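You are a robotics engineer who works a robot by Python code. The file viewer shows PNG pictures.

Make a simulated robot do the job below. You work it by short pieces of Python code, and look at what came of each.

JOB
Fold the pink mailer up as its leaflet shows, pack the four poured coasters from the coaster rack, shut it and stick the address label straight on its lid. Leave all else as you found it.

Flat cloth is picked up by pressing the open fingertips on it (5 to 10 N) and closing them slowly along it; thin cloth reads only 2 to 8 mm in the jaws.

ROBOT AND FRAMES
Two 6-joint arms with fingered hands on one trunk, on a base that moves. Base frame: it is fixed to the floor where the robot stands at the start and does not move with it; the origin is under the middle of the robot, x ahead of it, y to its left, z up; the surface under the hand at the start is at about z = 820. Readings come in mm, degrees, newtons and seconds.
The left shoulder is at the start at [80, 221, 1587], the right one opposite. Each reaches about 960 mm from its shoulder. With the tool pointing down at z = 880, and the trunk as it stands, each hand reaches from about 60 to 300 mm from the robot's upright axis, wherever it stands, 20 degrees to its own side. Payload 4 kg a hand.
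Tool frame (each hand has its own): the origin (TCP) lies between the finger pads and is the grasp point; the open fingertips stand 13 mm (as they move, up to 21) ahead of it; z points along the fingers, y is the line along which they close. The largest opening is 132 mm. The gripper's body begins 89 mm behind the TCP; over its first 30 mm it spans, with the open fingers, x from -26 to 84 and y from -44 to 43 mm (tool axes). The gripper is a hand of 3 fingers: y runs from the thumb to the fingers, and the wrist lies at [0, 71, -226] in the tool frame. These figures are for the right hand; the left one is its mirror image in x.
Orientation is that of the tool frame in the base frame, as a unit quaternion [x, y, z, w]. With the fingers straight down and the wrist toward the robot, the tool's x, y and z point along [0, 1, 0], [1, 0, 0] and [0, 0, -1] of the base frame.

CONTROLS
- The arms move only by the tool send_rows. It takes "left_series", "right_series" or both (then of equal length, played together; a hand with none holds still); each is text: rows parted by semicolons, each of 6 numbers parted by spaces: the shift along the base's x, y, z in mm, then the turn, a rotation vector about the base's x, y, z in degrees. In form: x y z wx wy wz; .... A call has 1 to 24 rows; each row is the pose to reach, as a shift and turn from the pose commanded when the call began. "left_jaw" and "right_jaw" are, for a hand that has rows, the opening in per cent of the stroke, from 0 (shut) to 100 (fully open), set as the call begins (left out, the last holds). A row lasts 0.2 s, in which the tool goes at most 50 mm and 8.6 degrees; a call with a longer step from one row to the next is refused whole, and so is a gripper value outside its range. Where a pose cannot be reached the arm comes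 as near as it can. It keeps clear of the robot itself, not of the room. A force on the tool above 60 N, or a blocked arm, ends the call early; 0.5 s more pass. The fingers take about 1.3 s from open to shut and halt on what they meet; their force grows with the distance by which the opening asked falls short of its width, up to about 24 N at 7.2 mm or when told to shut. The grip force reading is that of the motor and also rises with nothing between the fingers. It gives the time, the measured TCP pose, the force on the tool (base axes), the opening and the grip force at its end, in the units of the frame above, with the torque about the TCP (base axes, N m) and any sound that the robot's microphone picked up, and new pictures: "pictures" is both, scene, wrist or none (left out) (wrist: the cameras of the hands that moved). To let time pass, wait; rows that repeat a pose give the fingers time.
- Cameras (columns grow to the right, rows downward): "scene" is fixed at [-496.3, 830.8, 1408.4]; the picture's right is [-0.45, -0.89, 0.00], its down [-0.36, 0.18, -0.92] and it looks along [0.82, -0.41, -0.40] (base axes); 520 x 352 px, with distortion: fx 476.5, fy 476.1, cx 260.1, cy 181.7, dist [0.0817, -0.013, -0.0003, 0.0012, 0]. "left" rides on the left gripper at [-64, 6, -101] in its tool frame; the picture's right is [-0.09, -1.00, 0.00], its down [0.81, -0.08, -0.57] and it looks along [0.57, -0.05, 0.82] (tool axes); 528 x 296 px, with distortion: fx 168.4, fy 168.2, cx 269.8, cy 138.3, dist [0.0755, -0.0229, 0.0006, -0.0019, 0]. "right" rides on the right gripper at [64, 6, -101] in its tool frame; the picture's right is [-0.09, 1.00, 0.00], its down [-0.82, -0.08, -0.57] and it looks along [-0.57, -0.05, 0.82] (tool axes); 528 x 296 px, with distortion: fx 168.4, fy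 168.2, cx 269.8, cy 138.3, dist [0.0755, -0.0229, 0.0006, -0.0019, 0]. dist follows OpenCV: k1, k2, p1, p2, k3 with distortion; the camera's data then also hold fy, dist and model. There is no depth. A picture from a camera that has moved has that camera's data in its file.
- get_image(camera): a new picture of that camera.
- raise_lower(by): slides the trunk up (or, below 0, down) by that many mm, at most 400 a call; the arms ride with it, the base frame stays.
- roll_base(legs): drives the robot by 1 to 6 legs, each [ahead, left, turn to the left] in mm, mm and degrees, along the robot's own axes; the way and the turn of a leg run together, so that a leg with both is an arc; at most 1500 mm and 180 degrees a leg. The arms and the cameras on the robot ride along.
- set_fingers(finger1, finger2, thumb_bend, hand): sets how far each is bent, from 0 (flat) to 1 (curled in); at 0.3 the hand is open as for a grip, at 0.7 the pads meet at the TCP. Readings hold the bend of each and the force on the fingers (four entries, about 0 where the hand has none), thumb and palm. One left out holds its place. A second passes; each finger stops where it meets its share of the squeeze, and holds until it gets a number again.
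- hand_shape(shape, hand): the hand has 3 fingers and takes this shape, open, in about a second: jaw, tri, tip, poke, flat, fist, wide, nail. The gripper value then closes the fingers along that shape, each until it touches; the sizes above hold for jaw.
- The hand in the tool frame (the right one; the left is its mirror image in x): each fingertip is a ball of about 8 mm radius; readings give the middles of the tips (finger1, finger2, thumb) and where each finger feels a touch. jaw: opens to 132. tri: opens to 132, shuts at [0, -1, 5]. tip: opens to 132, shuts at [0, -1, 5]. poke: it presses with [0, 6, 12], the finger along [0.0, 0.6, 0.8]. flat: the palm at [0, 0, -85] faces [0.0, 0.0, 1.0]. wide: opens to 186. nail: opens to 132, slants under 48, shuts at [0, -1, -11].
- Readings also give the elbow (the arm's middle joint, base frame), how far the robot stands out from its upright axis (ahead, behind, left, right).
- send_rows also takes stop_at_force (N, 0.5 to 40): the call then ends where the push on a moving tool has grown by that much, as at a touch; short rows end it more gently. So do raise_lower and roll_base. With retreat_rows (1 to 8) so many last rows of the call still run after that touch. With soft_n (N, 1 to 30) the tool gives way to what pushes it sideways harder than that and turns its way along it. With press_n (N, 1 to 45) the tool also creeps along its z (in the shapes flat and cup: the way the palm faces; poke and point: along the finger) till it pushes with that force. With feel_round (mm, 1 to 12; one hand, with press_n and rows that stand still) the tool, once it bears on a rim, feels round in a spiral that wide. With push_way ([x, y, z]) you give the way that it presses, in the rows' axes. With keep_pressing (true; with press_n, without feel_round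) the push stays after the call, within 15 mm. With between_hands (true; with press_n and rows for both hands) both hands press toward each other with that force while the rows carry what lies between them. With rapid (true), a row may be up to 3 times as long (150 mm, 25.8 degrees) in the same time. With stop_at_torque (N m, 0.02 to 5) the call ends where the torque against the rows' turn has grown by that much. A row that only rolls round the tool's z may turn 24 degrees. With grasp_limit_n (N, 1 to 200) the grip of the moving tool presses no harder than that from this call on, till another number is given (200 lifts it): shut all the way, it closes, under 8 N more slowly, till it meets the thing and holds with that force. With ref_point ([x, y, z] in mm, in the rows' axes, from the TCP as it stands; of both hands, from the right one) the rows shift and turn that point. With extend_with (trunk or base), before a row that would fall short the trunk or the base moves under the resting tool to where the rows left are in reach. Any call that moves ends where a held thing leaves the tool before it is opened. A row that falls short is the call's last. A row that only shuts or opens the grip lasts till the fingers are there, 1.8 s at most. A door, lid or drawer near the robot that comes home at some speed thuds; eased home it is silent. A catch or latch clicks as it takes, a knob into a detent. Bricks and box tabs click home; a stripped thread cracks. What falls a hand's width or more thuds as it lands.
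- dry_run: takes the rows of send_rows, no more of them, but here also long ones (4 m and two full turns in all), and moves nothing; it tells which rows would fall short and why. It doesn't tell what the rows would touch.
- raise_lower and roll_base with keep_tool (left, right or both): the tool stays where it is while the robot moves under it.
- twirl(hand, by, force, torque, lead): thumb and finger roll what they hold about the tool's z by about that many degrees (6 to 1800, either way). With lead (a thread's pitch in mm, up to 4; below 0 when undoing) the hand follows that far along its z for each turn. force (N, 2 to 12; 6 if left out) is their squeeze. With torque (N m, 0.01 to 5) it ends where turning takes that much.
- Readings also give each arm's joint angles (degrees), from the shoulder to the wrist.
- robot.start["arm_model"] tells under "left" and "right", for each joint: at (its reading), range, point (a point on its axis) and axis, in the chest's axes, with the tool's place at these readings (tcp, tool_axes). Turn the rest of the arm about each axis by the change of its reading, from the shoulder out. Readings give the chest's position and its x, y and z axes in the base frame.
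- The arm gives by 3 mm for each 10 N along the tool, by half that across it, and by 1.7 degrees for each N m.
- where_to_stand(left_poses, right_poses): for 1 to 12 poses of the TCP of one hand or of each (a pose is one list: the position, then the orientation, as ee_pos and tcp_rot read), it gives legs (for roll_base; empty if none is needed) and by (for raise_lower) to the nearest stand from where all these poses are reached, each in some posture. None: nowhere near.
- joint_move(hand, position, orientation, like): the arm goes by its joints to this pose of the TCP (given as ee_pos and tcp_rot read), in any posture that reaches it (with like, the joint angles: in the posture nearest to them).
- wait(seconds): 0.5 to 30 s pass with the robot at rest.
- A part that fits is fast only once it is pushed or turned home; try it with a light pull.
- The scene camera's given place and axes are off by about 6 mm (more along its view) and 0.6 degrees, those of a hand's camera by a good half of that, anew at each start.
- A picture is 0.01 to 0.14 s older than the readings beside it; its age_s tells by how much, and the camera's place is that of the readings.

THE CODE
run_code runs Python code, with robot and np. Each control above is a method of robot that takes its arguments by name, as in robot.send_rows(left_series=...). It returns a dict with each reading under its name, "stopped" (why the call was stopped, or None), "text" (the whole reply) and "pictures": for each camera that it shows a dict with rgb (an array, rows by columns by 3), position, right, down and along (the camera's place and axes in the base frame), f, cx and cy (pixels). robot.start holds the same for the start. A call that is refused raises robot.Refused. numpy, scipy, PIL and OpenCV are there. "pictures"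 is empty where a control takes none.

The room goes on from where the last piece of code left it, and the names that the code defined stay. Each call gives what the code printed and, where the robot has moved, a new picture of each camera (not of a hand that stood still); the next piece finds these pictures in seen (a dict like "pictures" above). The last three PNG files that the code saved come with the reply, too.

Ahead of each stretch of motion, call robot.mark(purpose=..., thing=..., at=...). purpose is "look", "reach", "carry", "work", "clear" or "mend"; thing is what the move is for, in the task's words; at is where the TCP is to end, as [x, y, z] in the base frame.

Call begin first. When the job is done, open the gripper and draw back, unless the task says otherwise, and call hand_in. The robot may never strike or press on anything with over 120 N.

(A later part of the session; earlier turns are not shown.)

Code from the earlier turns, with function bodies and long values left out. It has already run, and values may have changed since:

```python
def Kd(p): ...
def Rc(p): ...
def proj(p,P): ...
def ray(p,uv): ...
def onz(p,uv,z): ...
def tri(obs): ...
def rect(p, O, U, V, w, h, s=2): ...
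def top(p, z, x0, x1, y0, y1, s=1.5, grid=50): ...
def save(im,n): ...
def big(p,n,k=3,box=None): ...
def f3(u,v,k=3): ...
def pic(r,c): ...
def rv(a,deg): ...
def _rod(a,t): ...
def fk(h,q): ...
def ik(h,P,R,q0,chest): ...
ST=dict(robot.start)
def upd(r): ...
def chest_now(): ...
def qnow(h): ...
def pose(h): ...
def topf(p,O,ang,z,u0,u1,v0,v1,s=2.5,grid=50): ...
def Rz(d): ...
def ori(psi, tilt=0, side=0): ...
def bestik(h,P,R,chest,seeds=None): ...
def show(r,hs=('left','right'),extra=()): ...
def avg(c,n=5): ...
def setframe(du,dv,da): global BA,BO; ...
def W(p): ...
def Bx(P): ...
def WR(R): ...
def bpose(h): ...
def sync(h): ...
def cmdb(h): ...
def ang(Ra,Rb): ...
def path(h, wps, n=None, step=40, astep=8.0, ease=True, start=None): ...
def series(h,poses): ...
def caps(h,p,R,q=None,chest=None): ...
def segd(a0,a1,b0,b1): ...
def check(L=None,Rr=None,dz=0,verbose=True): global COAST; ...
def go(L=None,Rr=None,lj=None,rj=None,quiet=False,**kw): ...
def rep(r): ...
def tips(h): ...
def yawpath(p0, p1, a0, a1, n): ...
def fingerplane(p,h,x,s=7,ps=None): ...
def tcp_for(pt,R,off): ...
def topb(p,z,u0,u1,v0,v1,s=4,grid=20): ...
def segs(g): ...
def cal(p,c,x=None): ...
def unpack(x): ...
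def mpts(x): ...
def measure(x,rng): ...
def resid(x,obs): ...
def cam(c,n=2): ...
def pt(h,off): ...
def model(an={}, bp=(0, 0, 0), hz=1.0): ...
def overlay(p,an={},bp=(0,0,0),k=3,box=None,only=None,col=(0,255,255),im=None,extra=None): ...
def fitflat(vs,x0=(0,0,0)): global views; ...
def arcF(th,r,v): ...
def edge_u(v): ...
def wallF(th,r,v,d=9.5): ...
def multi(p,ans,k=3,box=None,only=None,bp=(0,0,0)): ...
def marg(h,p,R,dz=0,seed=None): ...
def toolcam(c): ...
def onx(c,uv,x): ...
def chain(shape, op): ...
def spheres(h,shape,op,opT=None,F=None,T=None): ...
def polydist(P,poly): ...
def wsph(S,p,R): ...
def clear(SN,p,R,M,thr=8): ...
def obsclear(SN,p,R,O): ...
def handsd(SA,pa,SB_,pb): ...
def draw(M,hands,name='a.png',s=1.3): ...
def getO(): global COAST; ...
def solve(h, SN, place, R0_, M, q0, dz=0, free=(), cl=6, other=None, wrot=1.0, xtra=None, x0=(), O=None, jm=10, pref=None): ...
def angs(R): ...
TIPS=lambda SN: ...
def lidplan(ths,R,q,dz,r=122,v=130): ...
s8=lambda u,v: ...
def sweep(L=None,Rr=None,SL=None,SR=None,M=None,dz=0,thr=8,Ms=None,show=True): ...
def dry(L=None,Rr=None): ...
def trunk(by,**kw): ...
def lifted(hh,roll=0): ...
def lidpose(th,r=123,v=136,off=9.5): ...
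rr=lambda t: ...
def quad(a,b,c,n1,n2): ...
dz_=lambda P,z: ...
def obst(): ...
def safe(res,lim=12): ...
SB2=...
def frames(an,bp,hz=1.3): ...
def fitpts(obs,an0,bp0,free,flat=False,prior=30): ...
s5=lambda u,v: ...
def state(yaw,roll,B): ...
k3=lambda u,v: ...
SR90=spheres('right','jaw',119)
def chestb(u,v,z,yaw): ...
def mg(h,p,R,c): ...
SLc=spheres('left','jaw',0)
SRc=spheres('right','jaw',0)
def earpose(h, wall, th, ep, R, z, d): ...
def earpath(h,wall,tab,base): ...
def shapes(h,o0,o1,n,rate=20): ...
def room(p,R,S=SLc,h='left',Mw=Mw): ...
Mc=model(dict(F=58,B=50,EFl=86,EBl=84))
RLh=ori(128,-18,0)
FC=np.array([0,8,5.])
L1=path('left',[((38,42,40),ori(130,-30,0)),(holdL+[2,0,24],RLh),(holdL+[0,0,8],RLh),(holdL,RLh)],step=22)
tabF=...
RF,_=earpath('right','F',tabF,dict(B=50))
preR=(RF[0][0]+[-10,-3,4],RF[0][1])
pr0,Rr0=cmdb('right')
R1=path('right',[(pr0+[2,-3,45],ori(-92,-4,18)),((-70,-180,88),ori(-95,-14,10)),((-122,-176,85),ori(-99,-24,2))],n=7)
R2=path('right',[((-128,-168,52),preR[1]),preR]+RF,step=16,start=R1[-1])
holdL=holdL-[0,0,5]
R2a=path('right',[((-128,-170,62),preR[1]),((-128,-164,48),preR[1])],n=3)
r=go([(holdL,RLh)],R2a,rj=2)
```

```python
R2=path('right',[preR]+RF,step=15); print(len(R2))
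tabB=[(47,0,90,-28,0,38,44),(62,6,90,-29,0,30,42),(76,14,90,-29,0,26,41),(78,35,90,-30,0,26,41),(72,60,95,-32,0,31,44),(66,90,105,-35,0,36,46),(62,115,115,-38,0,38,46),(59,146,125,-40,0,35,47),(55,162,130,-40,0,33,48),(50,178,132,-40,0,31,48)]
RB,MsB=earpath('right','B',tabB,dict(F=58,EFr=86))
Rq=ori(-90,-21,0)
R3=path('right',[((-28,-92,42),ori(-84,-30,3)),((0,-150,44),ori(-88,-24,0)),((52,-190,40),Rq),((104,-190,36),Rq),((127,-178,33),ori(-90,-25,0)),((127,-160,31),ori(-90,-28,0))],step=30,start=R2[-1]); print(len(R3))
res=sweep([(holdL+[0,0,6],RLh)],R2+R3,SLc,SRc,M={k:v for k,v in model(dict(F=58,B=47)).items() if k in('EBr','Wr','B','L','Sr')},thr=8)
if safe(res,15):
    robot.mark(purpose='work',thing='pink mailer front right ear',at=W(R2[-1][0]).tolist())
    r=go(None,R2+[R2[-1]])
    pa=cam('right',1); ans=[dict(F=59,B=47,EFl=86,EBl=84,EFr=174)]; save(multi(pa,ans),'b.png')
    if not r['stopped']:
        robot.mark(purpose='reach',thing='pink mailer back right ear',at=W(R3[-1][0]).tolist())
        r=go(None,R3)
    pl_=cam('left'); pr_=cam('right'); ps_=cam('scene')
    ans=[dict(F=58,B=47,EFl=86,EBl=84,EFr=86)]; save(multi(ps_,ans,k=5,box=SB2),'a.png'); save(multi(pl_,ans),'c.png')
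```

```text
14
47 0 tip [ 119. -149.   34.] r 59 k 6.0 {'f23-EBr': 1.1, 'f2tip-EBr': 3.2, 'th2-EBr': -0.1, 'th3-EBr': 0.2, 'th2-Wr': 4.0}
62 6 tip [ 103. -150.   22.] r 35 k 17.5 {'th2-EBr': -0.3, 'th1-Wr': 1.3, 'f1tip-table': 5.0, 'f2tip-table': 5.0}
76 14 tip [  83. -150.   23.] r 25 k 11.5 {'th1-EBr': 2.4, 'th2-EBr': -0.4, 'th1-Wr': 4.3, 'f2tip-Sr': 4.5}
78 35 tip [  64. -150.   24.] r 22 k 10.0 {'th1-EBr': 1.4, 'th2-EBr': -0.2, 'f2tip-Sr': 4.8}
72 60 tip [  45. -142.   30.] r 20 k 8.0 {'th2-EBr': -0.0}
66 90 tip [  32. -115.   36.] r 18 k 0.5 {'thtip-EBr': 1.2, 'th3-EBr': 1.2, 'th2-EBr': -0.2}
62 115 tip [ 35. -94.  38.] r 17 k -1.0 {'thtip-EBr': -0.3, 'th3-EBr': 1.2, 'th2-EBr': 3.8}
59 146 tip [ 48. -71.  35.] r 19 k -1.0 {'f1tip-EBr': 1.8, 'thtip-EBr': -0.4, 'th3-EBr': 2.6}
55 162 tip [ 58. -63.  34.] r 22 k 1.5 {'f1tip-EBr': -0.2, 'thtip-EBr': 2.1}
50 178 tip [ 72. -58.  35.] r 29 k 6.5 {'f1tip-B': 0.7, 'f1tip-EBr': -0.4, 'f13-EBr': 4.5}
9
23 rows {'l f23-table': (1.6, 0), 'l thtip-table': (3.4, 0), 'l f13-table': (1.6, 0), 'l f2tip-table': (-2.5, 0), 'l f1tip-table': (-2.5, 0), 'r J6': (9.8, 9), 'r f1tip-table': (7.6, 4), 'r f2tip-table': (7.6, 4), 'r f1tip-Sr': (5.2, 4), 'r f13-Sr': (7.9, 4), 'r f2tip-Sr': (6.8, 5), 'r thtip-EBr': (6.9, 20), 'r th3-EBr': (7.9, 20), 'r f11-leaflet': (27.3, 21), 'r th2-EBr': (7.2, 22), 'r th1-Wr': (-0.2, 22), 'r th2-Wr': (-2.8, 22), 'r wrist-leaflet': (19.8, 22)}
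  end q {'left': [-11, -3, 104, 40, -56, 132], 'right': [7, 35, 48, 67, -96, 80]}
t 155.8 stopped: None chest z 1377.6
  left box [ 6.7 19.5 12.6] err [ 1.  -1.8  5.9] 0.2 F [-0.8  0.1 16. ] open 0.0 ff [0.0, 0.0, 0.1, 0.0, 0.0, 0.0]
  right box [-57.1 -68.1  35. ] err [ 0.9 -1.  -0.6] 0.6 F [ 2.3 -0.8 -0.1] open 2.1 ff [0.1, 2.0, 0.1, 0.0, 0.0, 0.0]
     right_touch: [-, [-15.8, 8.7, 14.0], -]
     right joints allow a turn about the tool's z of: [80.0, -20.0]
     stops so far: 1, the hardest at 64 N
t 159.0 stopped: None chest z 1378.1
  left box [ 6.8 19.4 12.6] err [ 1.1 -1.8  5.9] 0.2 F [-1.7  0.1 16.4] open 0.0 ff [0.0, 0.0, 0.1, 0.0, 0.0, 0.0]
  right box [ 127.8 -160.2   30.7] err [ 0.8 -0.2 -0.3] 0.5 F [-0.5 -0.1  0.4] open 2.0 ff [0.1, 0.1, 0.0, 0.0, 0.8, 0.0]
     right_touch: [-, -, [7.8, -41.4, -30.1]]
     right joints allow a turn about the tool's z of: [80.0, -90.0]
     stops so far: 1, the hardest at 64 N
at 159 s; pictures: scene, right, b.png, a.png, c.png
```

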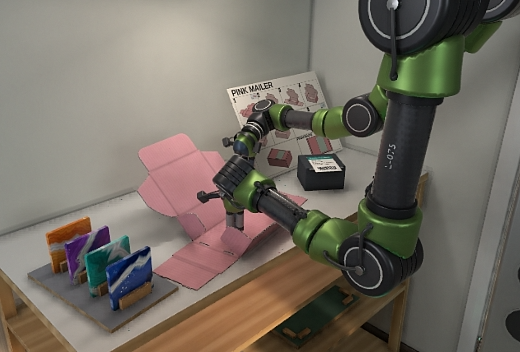

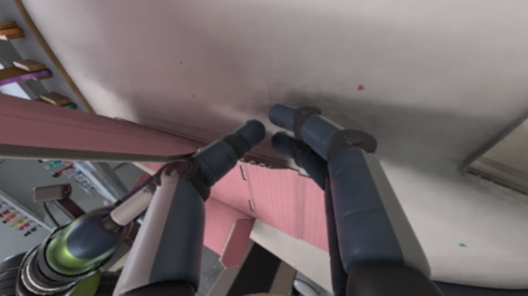

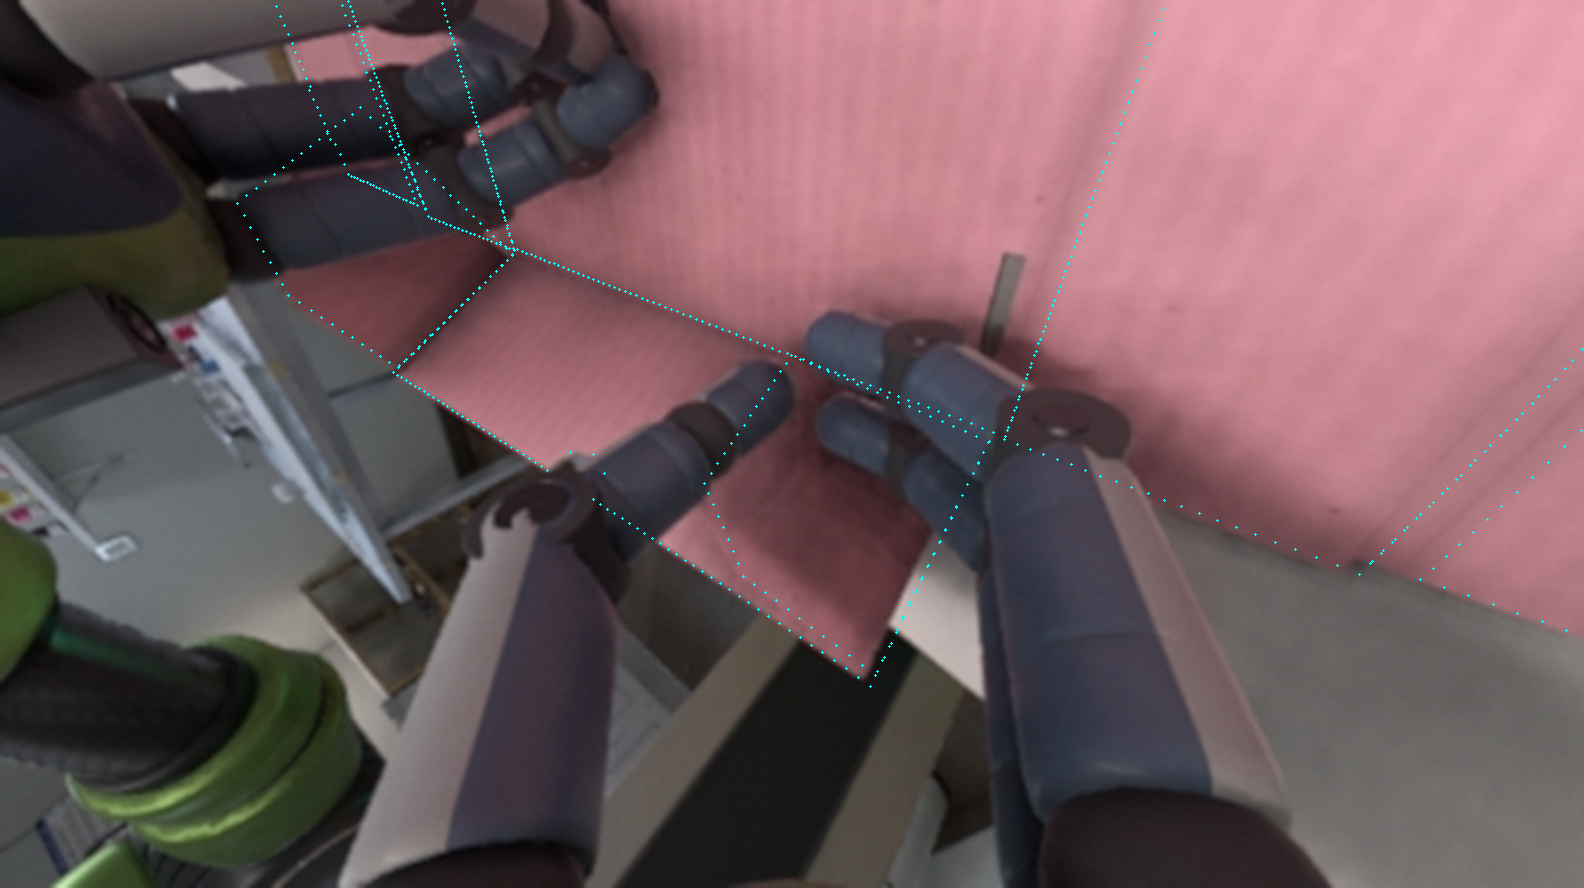

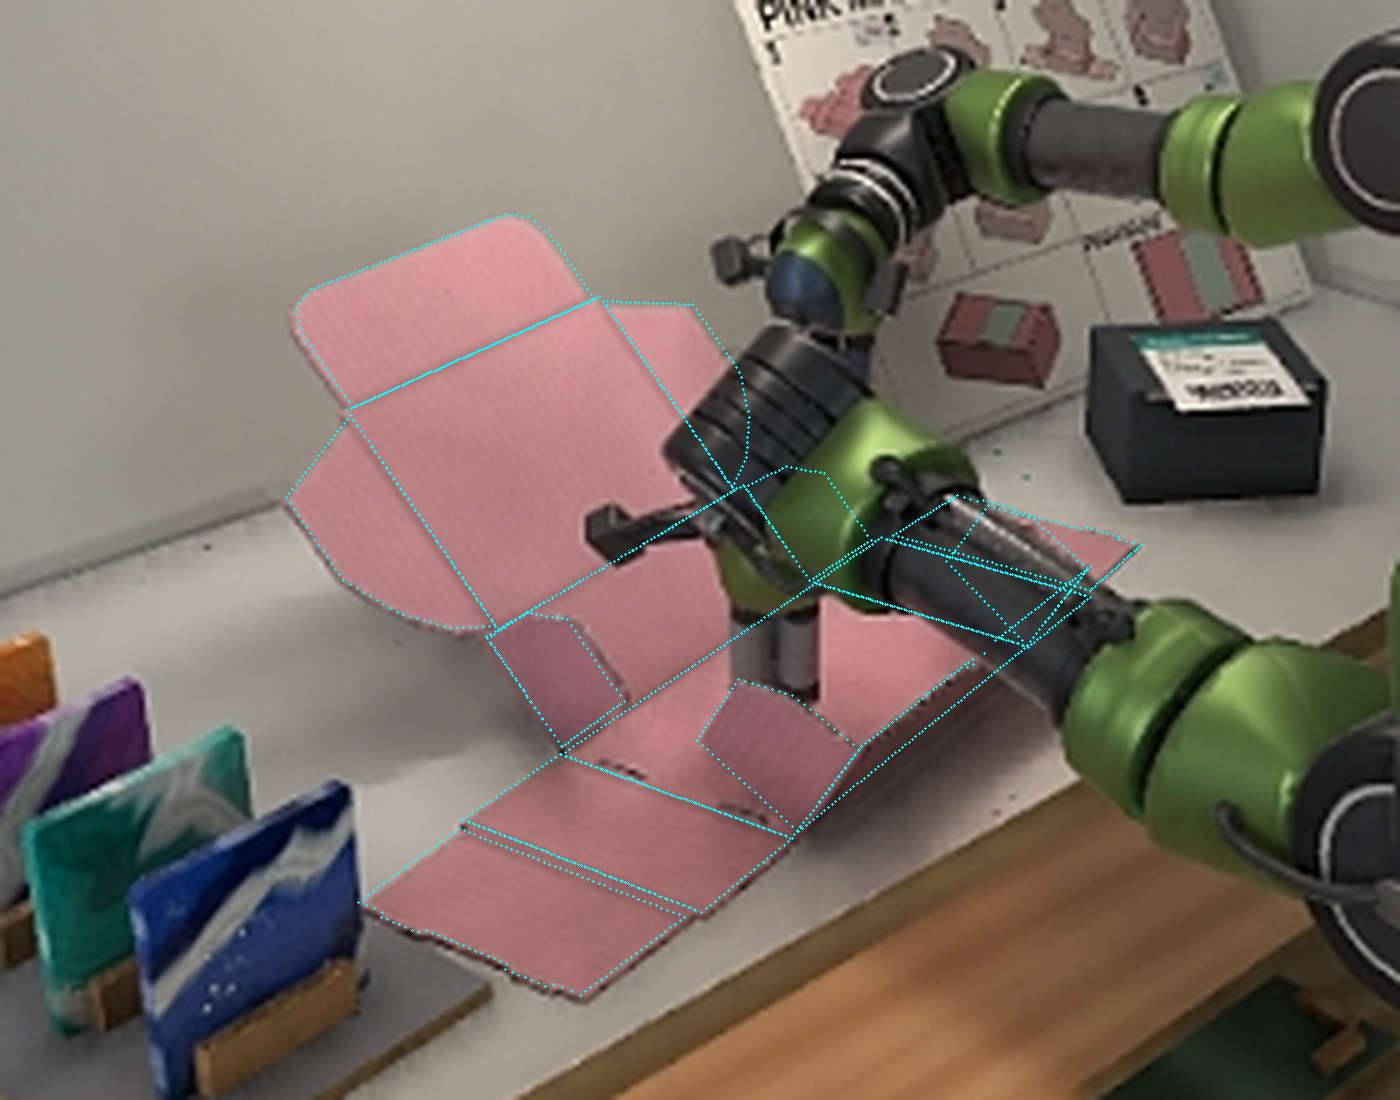

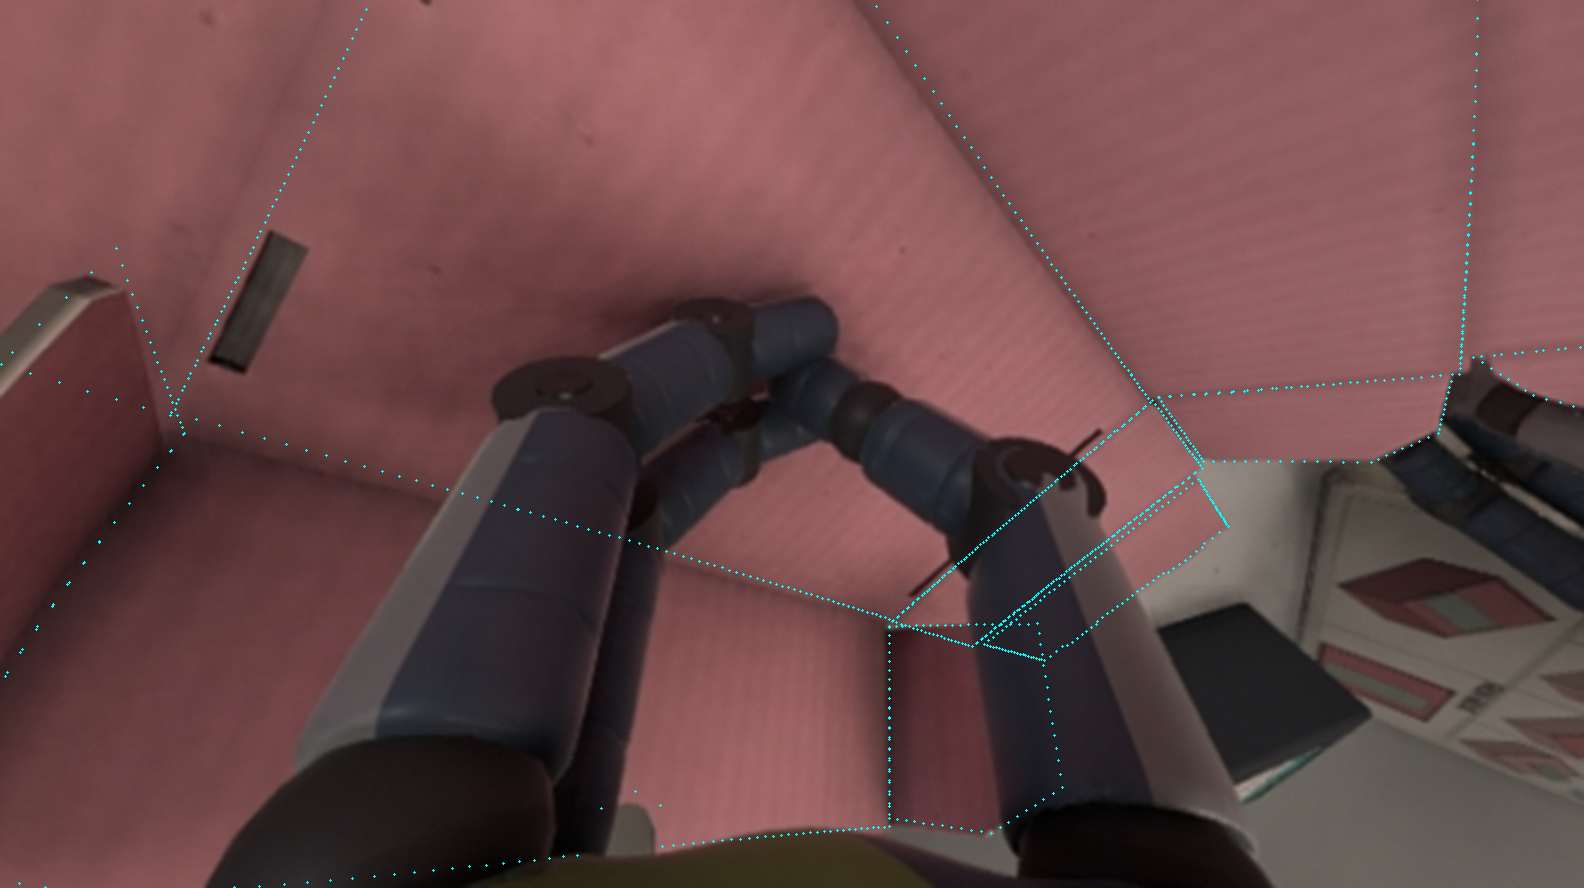

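```python
RB2=[(p+[0,0,max(0,30-p[2])],R) for p,R in RB]
R2=path('right',RB2,step=15); print(len(R2))
res=sweep([(holdL+[0,0,6],RLh)],R2,SLc,SRc,M={k:v for k,v in model(dict(F=58,B=47,EFr=86)).items() if k in('EFr','F','Sr','base')},thr=8)
if safe(res,15):
    robot.mark(purpose='work',thing='pink mailer back right ear',at=W(R2[-1][0]).tolist())
    r=go(None,R2+[R2[-1]])
    pl_=cam('left'); pr_=cam('right'); ps_=cam('scene')
    ans=[dict(F=58,B=47,EFl=86,EBl=84,EFr=86,EBr=170)]; save(multi(ps_,ans,k=5,box=SB2),'a.png'); save(multi(pl_,ans),'b.png'); save(multi(pr_,ans),'c.png')
```

```text
13
13 rows {'l f23-base': (-0.8, 0), 'l f22-base': (6.9, 0), 'l f12-base': (6.9, 0), 'l thtip-base': (1.0, 0), 'l f13-base': (-0.8, 0), 'l f2tip-base': (-4.9, 0), 'l f1tip-base': (-4.9, 0), 'l th3-base': (6.6, 0), 'l f23-table': (1.6, 0), 'l thtip-table': (3.4, 0), 'l f13-table': (1.6, 0), 'l f2tip-table': (-2.5, 0), 'l f1tip-table': (-2.5, 0), 'r J6': (14.4, 3), 'r f21-EFr': (7.1, 10)}
  end q {'left': [-11, -3, 104, 40, -56, 132], 'right': [-5, 0, 93, 74, -47, 103]}
t 162.1 stopped: None chest z 1377.5
  left box [ 7.2 19.5 12.6] err [ 1.5 -1.7  5.9] 0.3 F [ 0.5  0.4 14.1] open 0.0 ff [0.1, 0.0, 0.1, 0.1, 0.0, 0.0]
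  right box [ 64.3 -63.8  31.9] err [-1.4  0.6 -0.9] 0.7 F [-2.2 -1.   1.1] open 1.4 ff [2.5, 0.1, 0.0, 0.0, 0.1, 0.1]
     right_touch: [[15.8, 8.0, 14.4], -, -]
     right joints allow a turn about the tool's z of: [30.0, -310.0]
     stops so far: 1, the hardest at 64 N
at 162 s; pictures: scene, right, a.png, b.png, c.png
```

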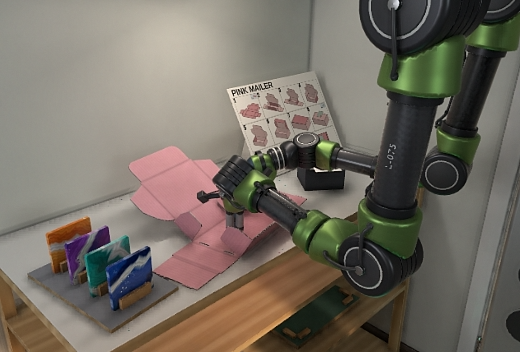

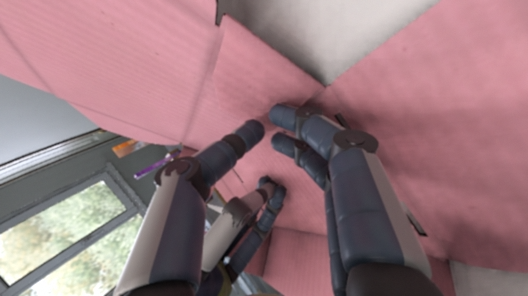

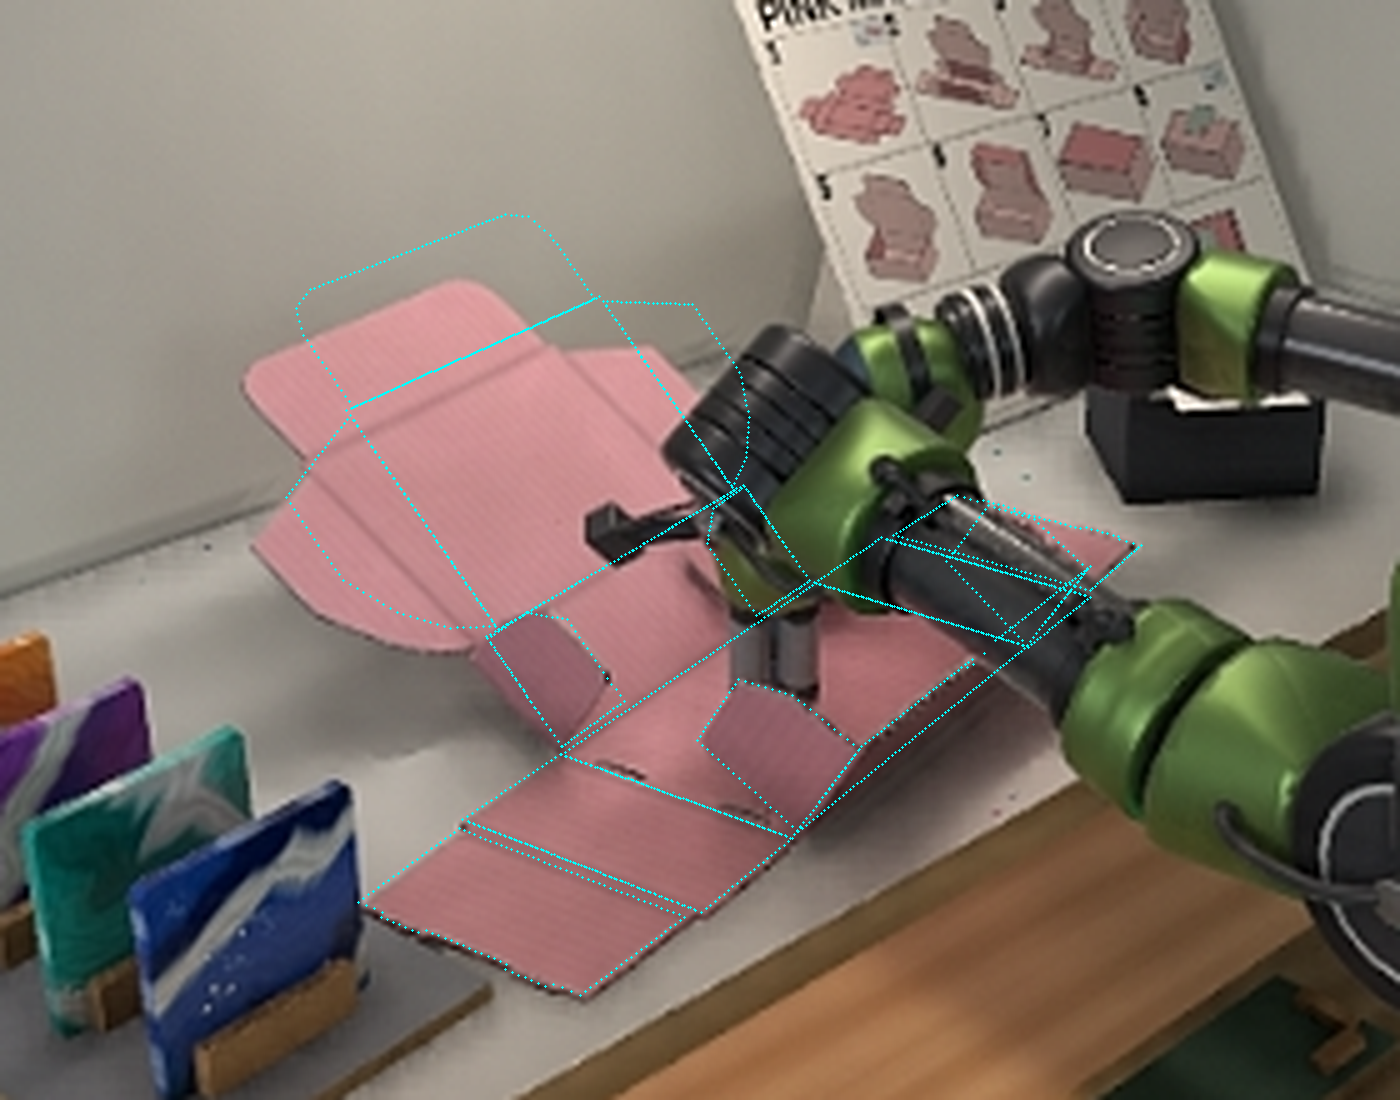

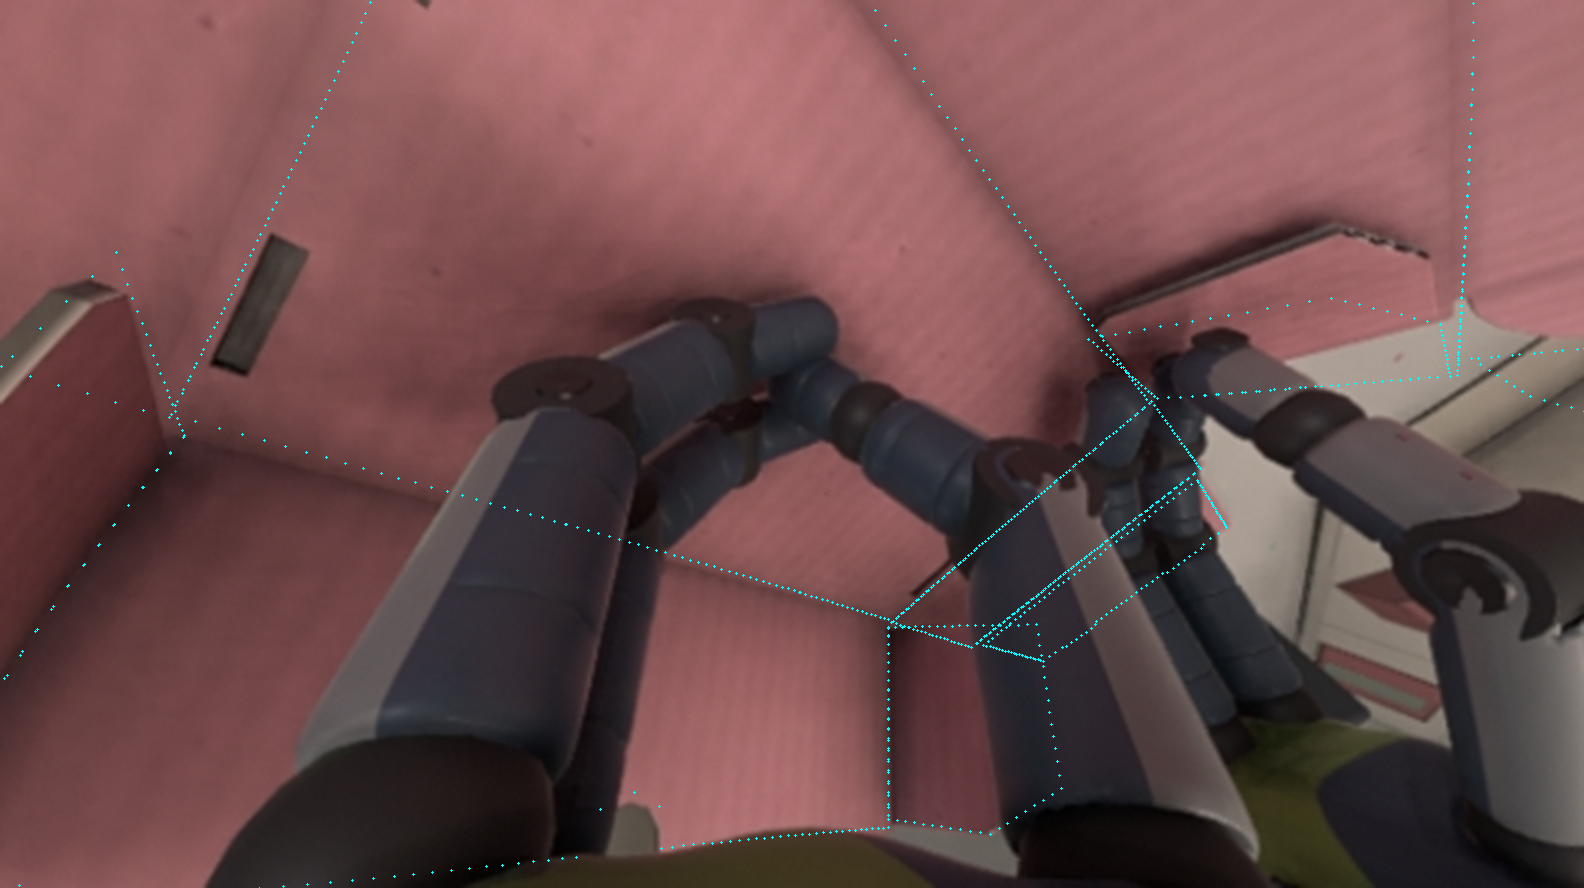

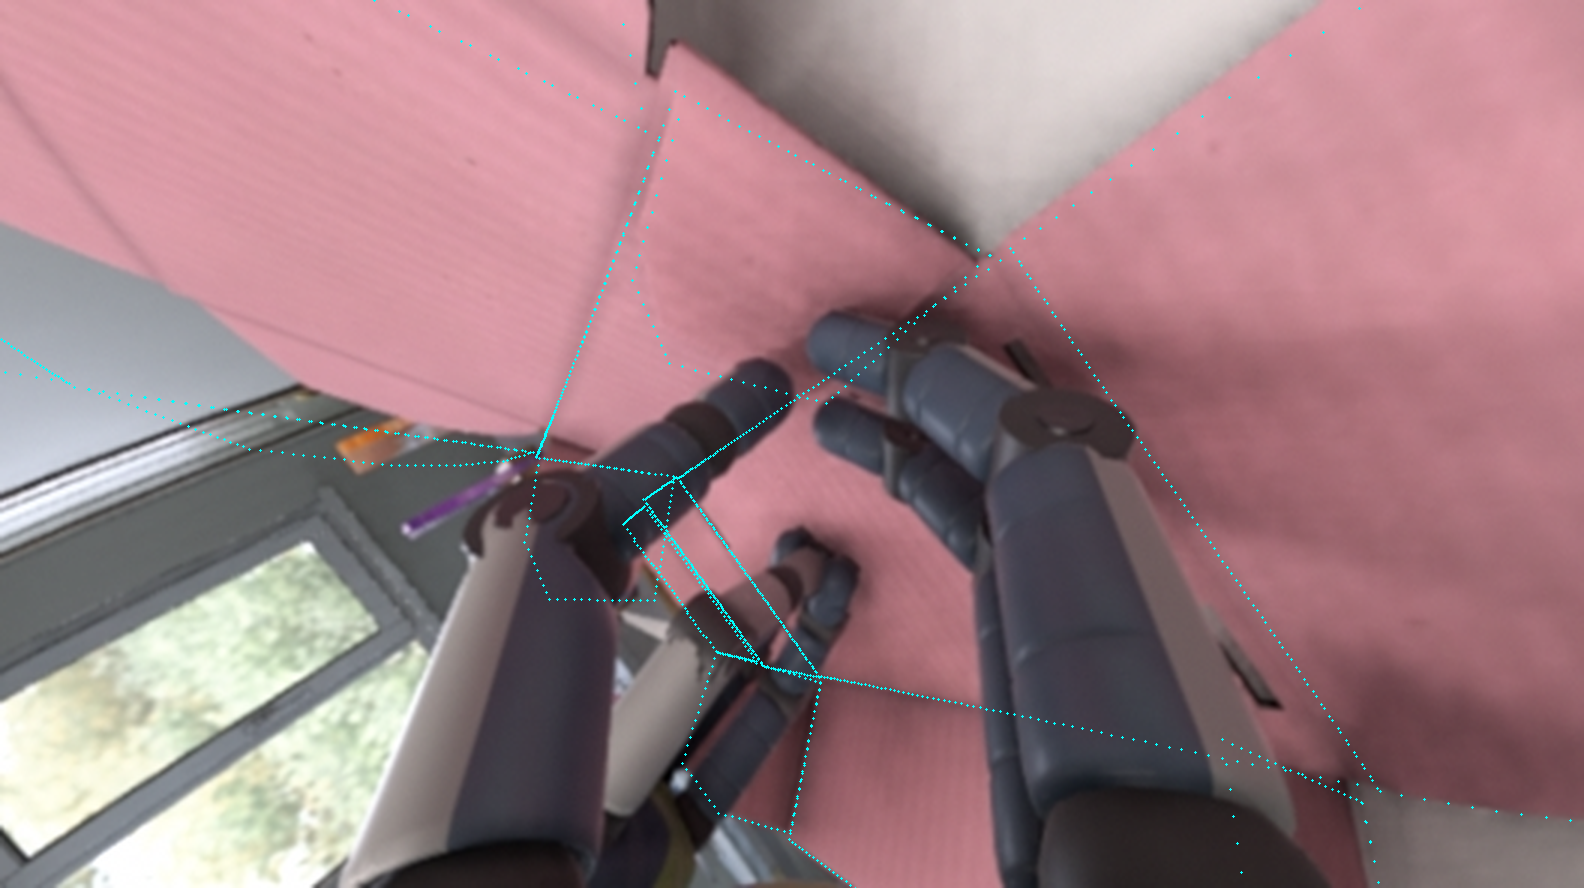

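```python
ch=chest_now()
Mup=model(dict(F=90,B=90,EFl=86,EBl=85,EFr=86,EBr=85))
for sd in(-45,-50,-55):
  for v,z in((-92,42),(-96,40)):
    R=ori(180,0,sd); p=np.array([0,v,z.__float__()])
    for op in range(160,130,-1):
        c=clear(spheres('right','jaw',op),p,R,Mup,0.01)
        if any(k[0][0]=='f' for k in c) and any(k[0][0]=='t' for k in c): break
    S=spheres('right','jaw',op)
    print(sd,v,z,'op',op,{a+'-'+b:d for (a,b),d in clear(S,p,R,Mup,9).items()},{o:round(d.min()) for o,d in obsclear(S,p,R,getO()).items() if d.min()<60})
  print([ (dz,marg('right',p,R,dz)) for dz in(120,150,180,205)])
for nm,p,R in[('hook',(-50,215,26),ori(90,-8,-70)),('hook',(-50,215,26),ori(100,-10,-60)),('hook',(-50,215,26),ori(120,-35,-45)),('mid',(-30,190,85),ori(90,-20,-45)),('top',(-5,125,115),ori(90,-25,-25)),('over',(0,85,70),ori(90,-22,-25)),('pinch',(0,105,30),ori(90,0,-20)),('hold',holdL,RLh)]:
    print(nm,[(dz,marg('left',np.array(p,float),R,dz)) for dz in(120,160,200)])
```

```text
-45 -92 42 op 160 {'f23-F': 3.0, 'f22-F': -6.2, 'f13-F': 3.5, 'f12-F': 1.4, 'th3-B': 6.2, 'th2-B': -2.1, 'th2-L': 6.1, 'f23-EFr': 8.7, 'f22-EFr': -5.0, 'f13-EFr': 3.5, 'f12-EFr': 1.4, 'th3-EBr': 7.7, 'th2-EBr': -2.1, 'th1-Wr': -3.9, 'th2-Wr': -2.4} {}
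-45 -96 40 op 160 {'f23-F': 3.0, 'f22-F': -5.8, 'f13-F': 5.1, 'f12-F': 4.6, 'th3-B': 6.2, 'th2-B': -0.0, 'f23-EFr': 6.0, 'f22-EFr': -5.7, 'f13-EFr': 5.1, 'f12-EFr': 4.6, 'th3-EBr': 6.5, 'th2-EBr': -0.0, 'th1-Wr': -0.3, 'th2-Wr': 1.1} {'disp': 58}
[(120, (6, [1, 2, 77, 55, -46, 165])), (150, (13, [1, 3, 69, 60, -43, 158])), (180, (22, [1, 6, 61, 66, -40, 150])), (205, (30, [1, 9, 52, 73, -38, 141]))]
-50 -92 42 op 160 {'f23-F': 3.0, 'f22-F': -6.2, 'f13-F': 3.5, 'f12-F': 1.7, 'th3-B': 6.2, 'th2-B': -1.5, 'th2-L': 7.9, 'f23-EFr': 7.6, 'f22-EFr': -5.8, 'f13-EFr': 3.5, 'f12-EFr': 1.7, 'th3-EBr': 7.5, 'th2-EBr': -1.5, 'th1-Wr': -0.1, 'th2-Wr': 1.0} {'disp': 58}
-50 -96 40 op 156 {'f23-F': 1.4, 'f22-F': -5.5, 'f13-F': 3.7, 'f12-F': 4.2, 'th3-B': 4.4, 'th2-B': -0.1, 'f23-EFr': 4.0, 'f22-EFr': -5.5, 'f13-EFr': 3.7, 'f12-EFr': 4.2, 'th3-EBr': 4.7, 'th2-EBr': -0.1, 'th1-Wr': 3.9, 'th2-Wr': 4.6} {'disp': 55}
[(120, (11, [3, 3, 73, 62, -47, 160])), (150, (19, [3, 5, 65, 68, -45, 153])), (180, (28, [3, 8, 56, 74, -42, 144])), (205, (37, [3, 11, 46, 81, -41, 134]))]
-55 -92 42 op 160 {'f23-F': 3.0, 'f22-F': -5.5, 'f13-F': 3.4, 'f12-F': 1.9, 'th3-B': 6.2, 'th2-B': -0.9, 'f23-EFr': 6.7, 'f22-EFr': -5.5, 'f13-EFr': 3.4, 'f12-EFr': 1.9, 'th3-EBr': 7.4, 'th2-EBr': -0.9, 'th1-Wr': 3.9, 'th2-Wr': 4.5} {'disp': 41}
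-55 -96 40 op 154 {'f23-F': 0.7, 'f22-F': -4.7, 'f12-F': 4.1, 'f13-F': 2.9, 'f2tip-F': 9.0, 'f1tip-F': 9.0, 'thtip-B': 9.0, 'th3-B': 3.6, 'th2-B': -0.1, 'f23-EFr': 2.5, 'f22-EFr': -4.7, 'f13-EFr': 2.9, 'f12-EFr': 4.1, 'th3-EBr': 3.8, 'th2-EBr': -0.1, 'th1-Wr': 8.1, 'th2-Wr': 8.1} {'disp': 39}
[(120, (16, [5, 4, 69, 70, -49, 155])), (150, (24, [5, 6, 60, 75, -47, 147])), (180, (34, [5, 10, 49, 82, -46, 138])), (205, (34, [5, 15, 37, 90, -45, 127]))]
hook [(120, (46, [30, -18, 75, 92, -68, -12])), (160, (46, [30, -13, 62, 95, -69, -21])), (200, (43, [30, -6, 45, 99, -70, -31]))]
hook [(120, (43, [21, -22, 85, 91, -53, 5])), (160, (47, [21, -18, 74, 96, -53, -4])), (200, (53, [21, -13, 60, 102, -54, -14]))]
hook [(120, (43, [21, -22, 83, 111, -49, 19])), (160, (47, [21, -18, 71, 117, -52, 11])), (200, (42, [21, -12, 58, 122, -56, 2]))]
mid [(120, (38, [25, -17, 97, 75, -76, 40])), (160, (40, [25, -15, 88, 77, -74, 33])), (200, (42, [25, -12, 78, 79, -73, 26]))]
top [(120, (33, [14, -7, 98, 69, -82, 70])), (160, (35, [14, -6, 91, 70, -80, 64])), (200, (37, [14, -5, 82, 71, -77, 57]))]
over [(120, (43, [5, -6, 91, 67, -72, 67])), (160, (45, [5, -5, 83, 69, -69, 60])), (200, (48, [5, -2, 73, 72, -67, 53]))]
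pinch [(120, (46, [-3, -4, 90, 41, -68, 79])), (160, (51, [-3, -2, 82, 43, -63, 74])), (200, (56, [-3, 0, 72, 46, -58, 68]))]
hold [(120, (60, [-11, -1, 80, 54, -41, 112])), (160, (67, [-11, 1, 70, 61, -37, 102])), (200, (55, [-11, 5, 58, 72, -34, 89]))]
at 162 s; pictures: none, as the robot has not moved
```

```python
p0,R0r=cmdb('right')
R1=path('right',[((38,-62,48),R0r),((20,-72,88),ori(-136,-36,-4)),((12,-120,125),ori(-145,-26,-18)),((14,-160,130),ori(-154,-16,-32))],step=26); print(len(R1))
res=sweep([(holdL+[0,0,6],RLh)],R1,SLc,SRc,M={k:v for k,v in model(dict(F=58,B=38,EFr=86,EBr=86)).items() if k in('EFr','F','EBr','L','Wr')},thr=8)
print(marg('right',*R1[-1],160))
if safe(res,15):
    robot.mark(purpose='clear',thing='pink mailer back right ear',at=W(R1[-1][0]).tolist())
    r=go(None,R1,quiet=True)
    r=trunk(160,keep_tool='both'); rep(r)
    pl_=cam('left'); pr_=cam('right'); ps_=cam('scene')
    ans=[dict(F=58,B=38,EFl=86,EBl=84,EFr=86,EBr=85)]; save(multi(ps_,ans,k=5,box=SB2),'a.png'); save(multi(pl_,ans),'b.png'); save(multi(pr_,ans),'c.png')
```

```text
8
8 rows {'l f23-table': (1.6, 0), 'l thtip-table': (3.4, 0), 'l f13-table': (1.6, 0), 'l f2tip-table': (-2.5, 0), 'l f1tip-table': (-2.5, 0), 'r f12-EBr': (-1.0, 0), 'r f11-EBr': (3.5, 0), 'r J7': (14.7, 7)}
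  end q {'left': [-11, -3, 104, 40, -56, 132], 'right': [10, 7, 106, 55, -81, 157]}
(38, [10, 6, 82, 62, -67, 134])
t 167.0 stopped: None chest z 1535.2
  left box [ 7.  19.7 14.1] err [ 1.3 -1.5  7.4] 0.2 F [-4.2  1.1 18.8] open 0.0 ff [0.0, 0.1, 0.0, 0.0, 0.0, 0.0]
  right box [  14.8 -157.8  129. ] err [ 0.8  2.2 -1. ] 0.9 F [-0.3  0.2 -0.2] open 1.3 ff [0.0, 0.0, 0.0, 0.0, 0.0, 0.1]
     stops so far: 1, the hardest at 64 N
at 167 s; pictures: scene, right, a.png, b.png, c.png
```

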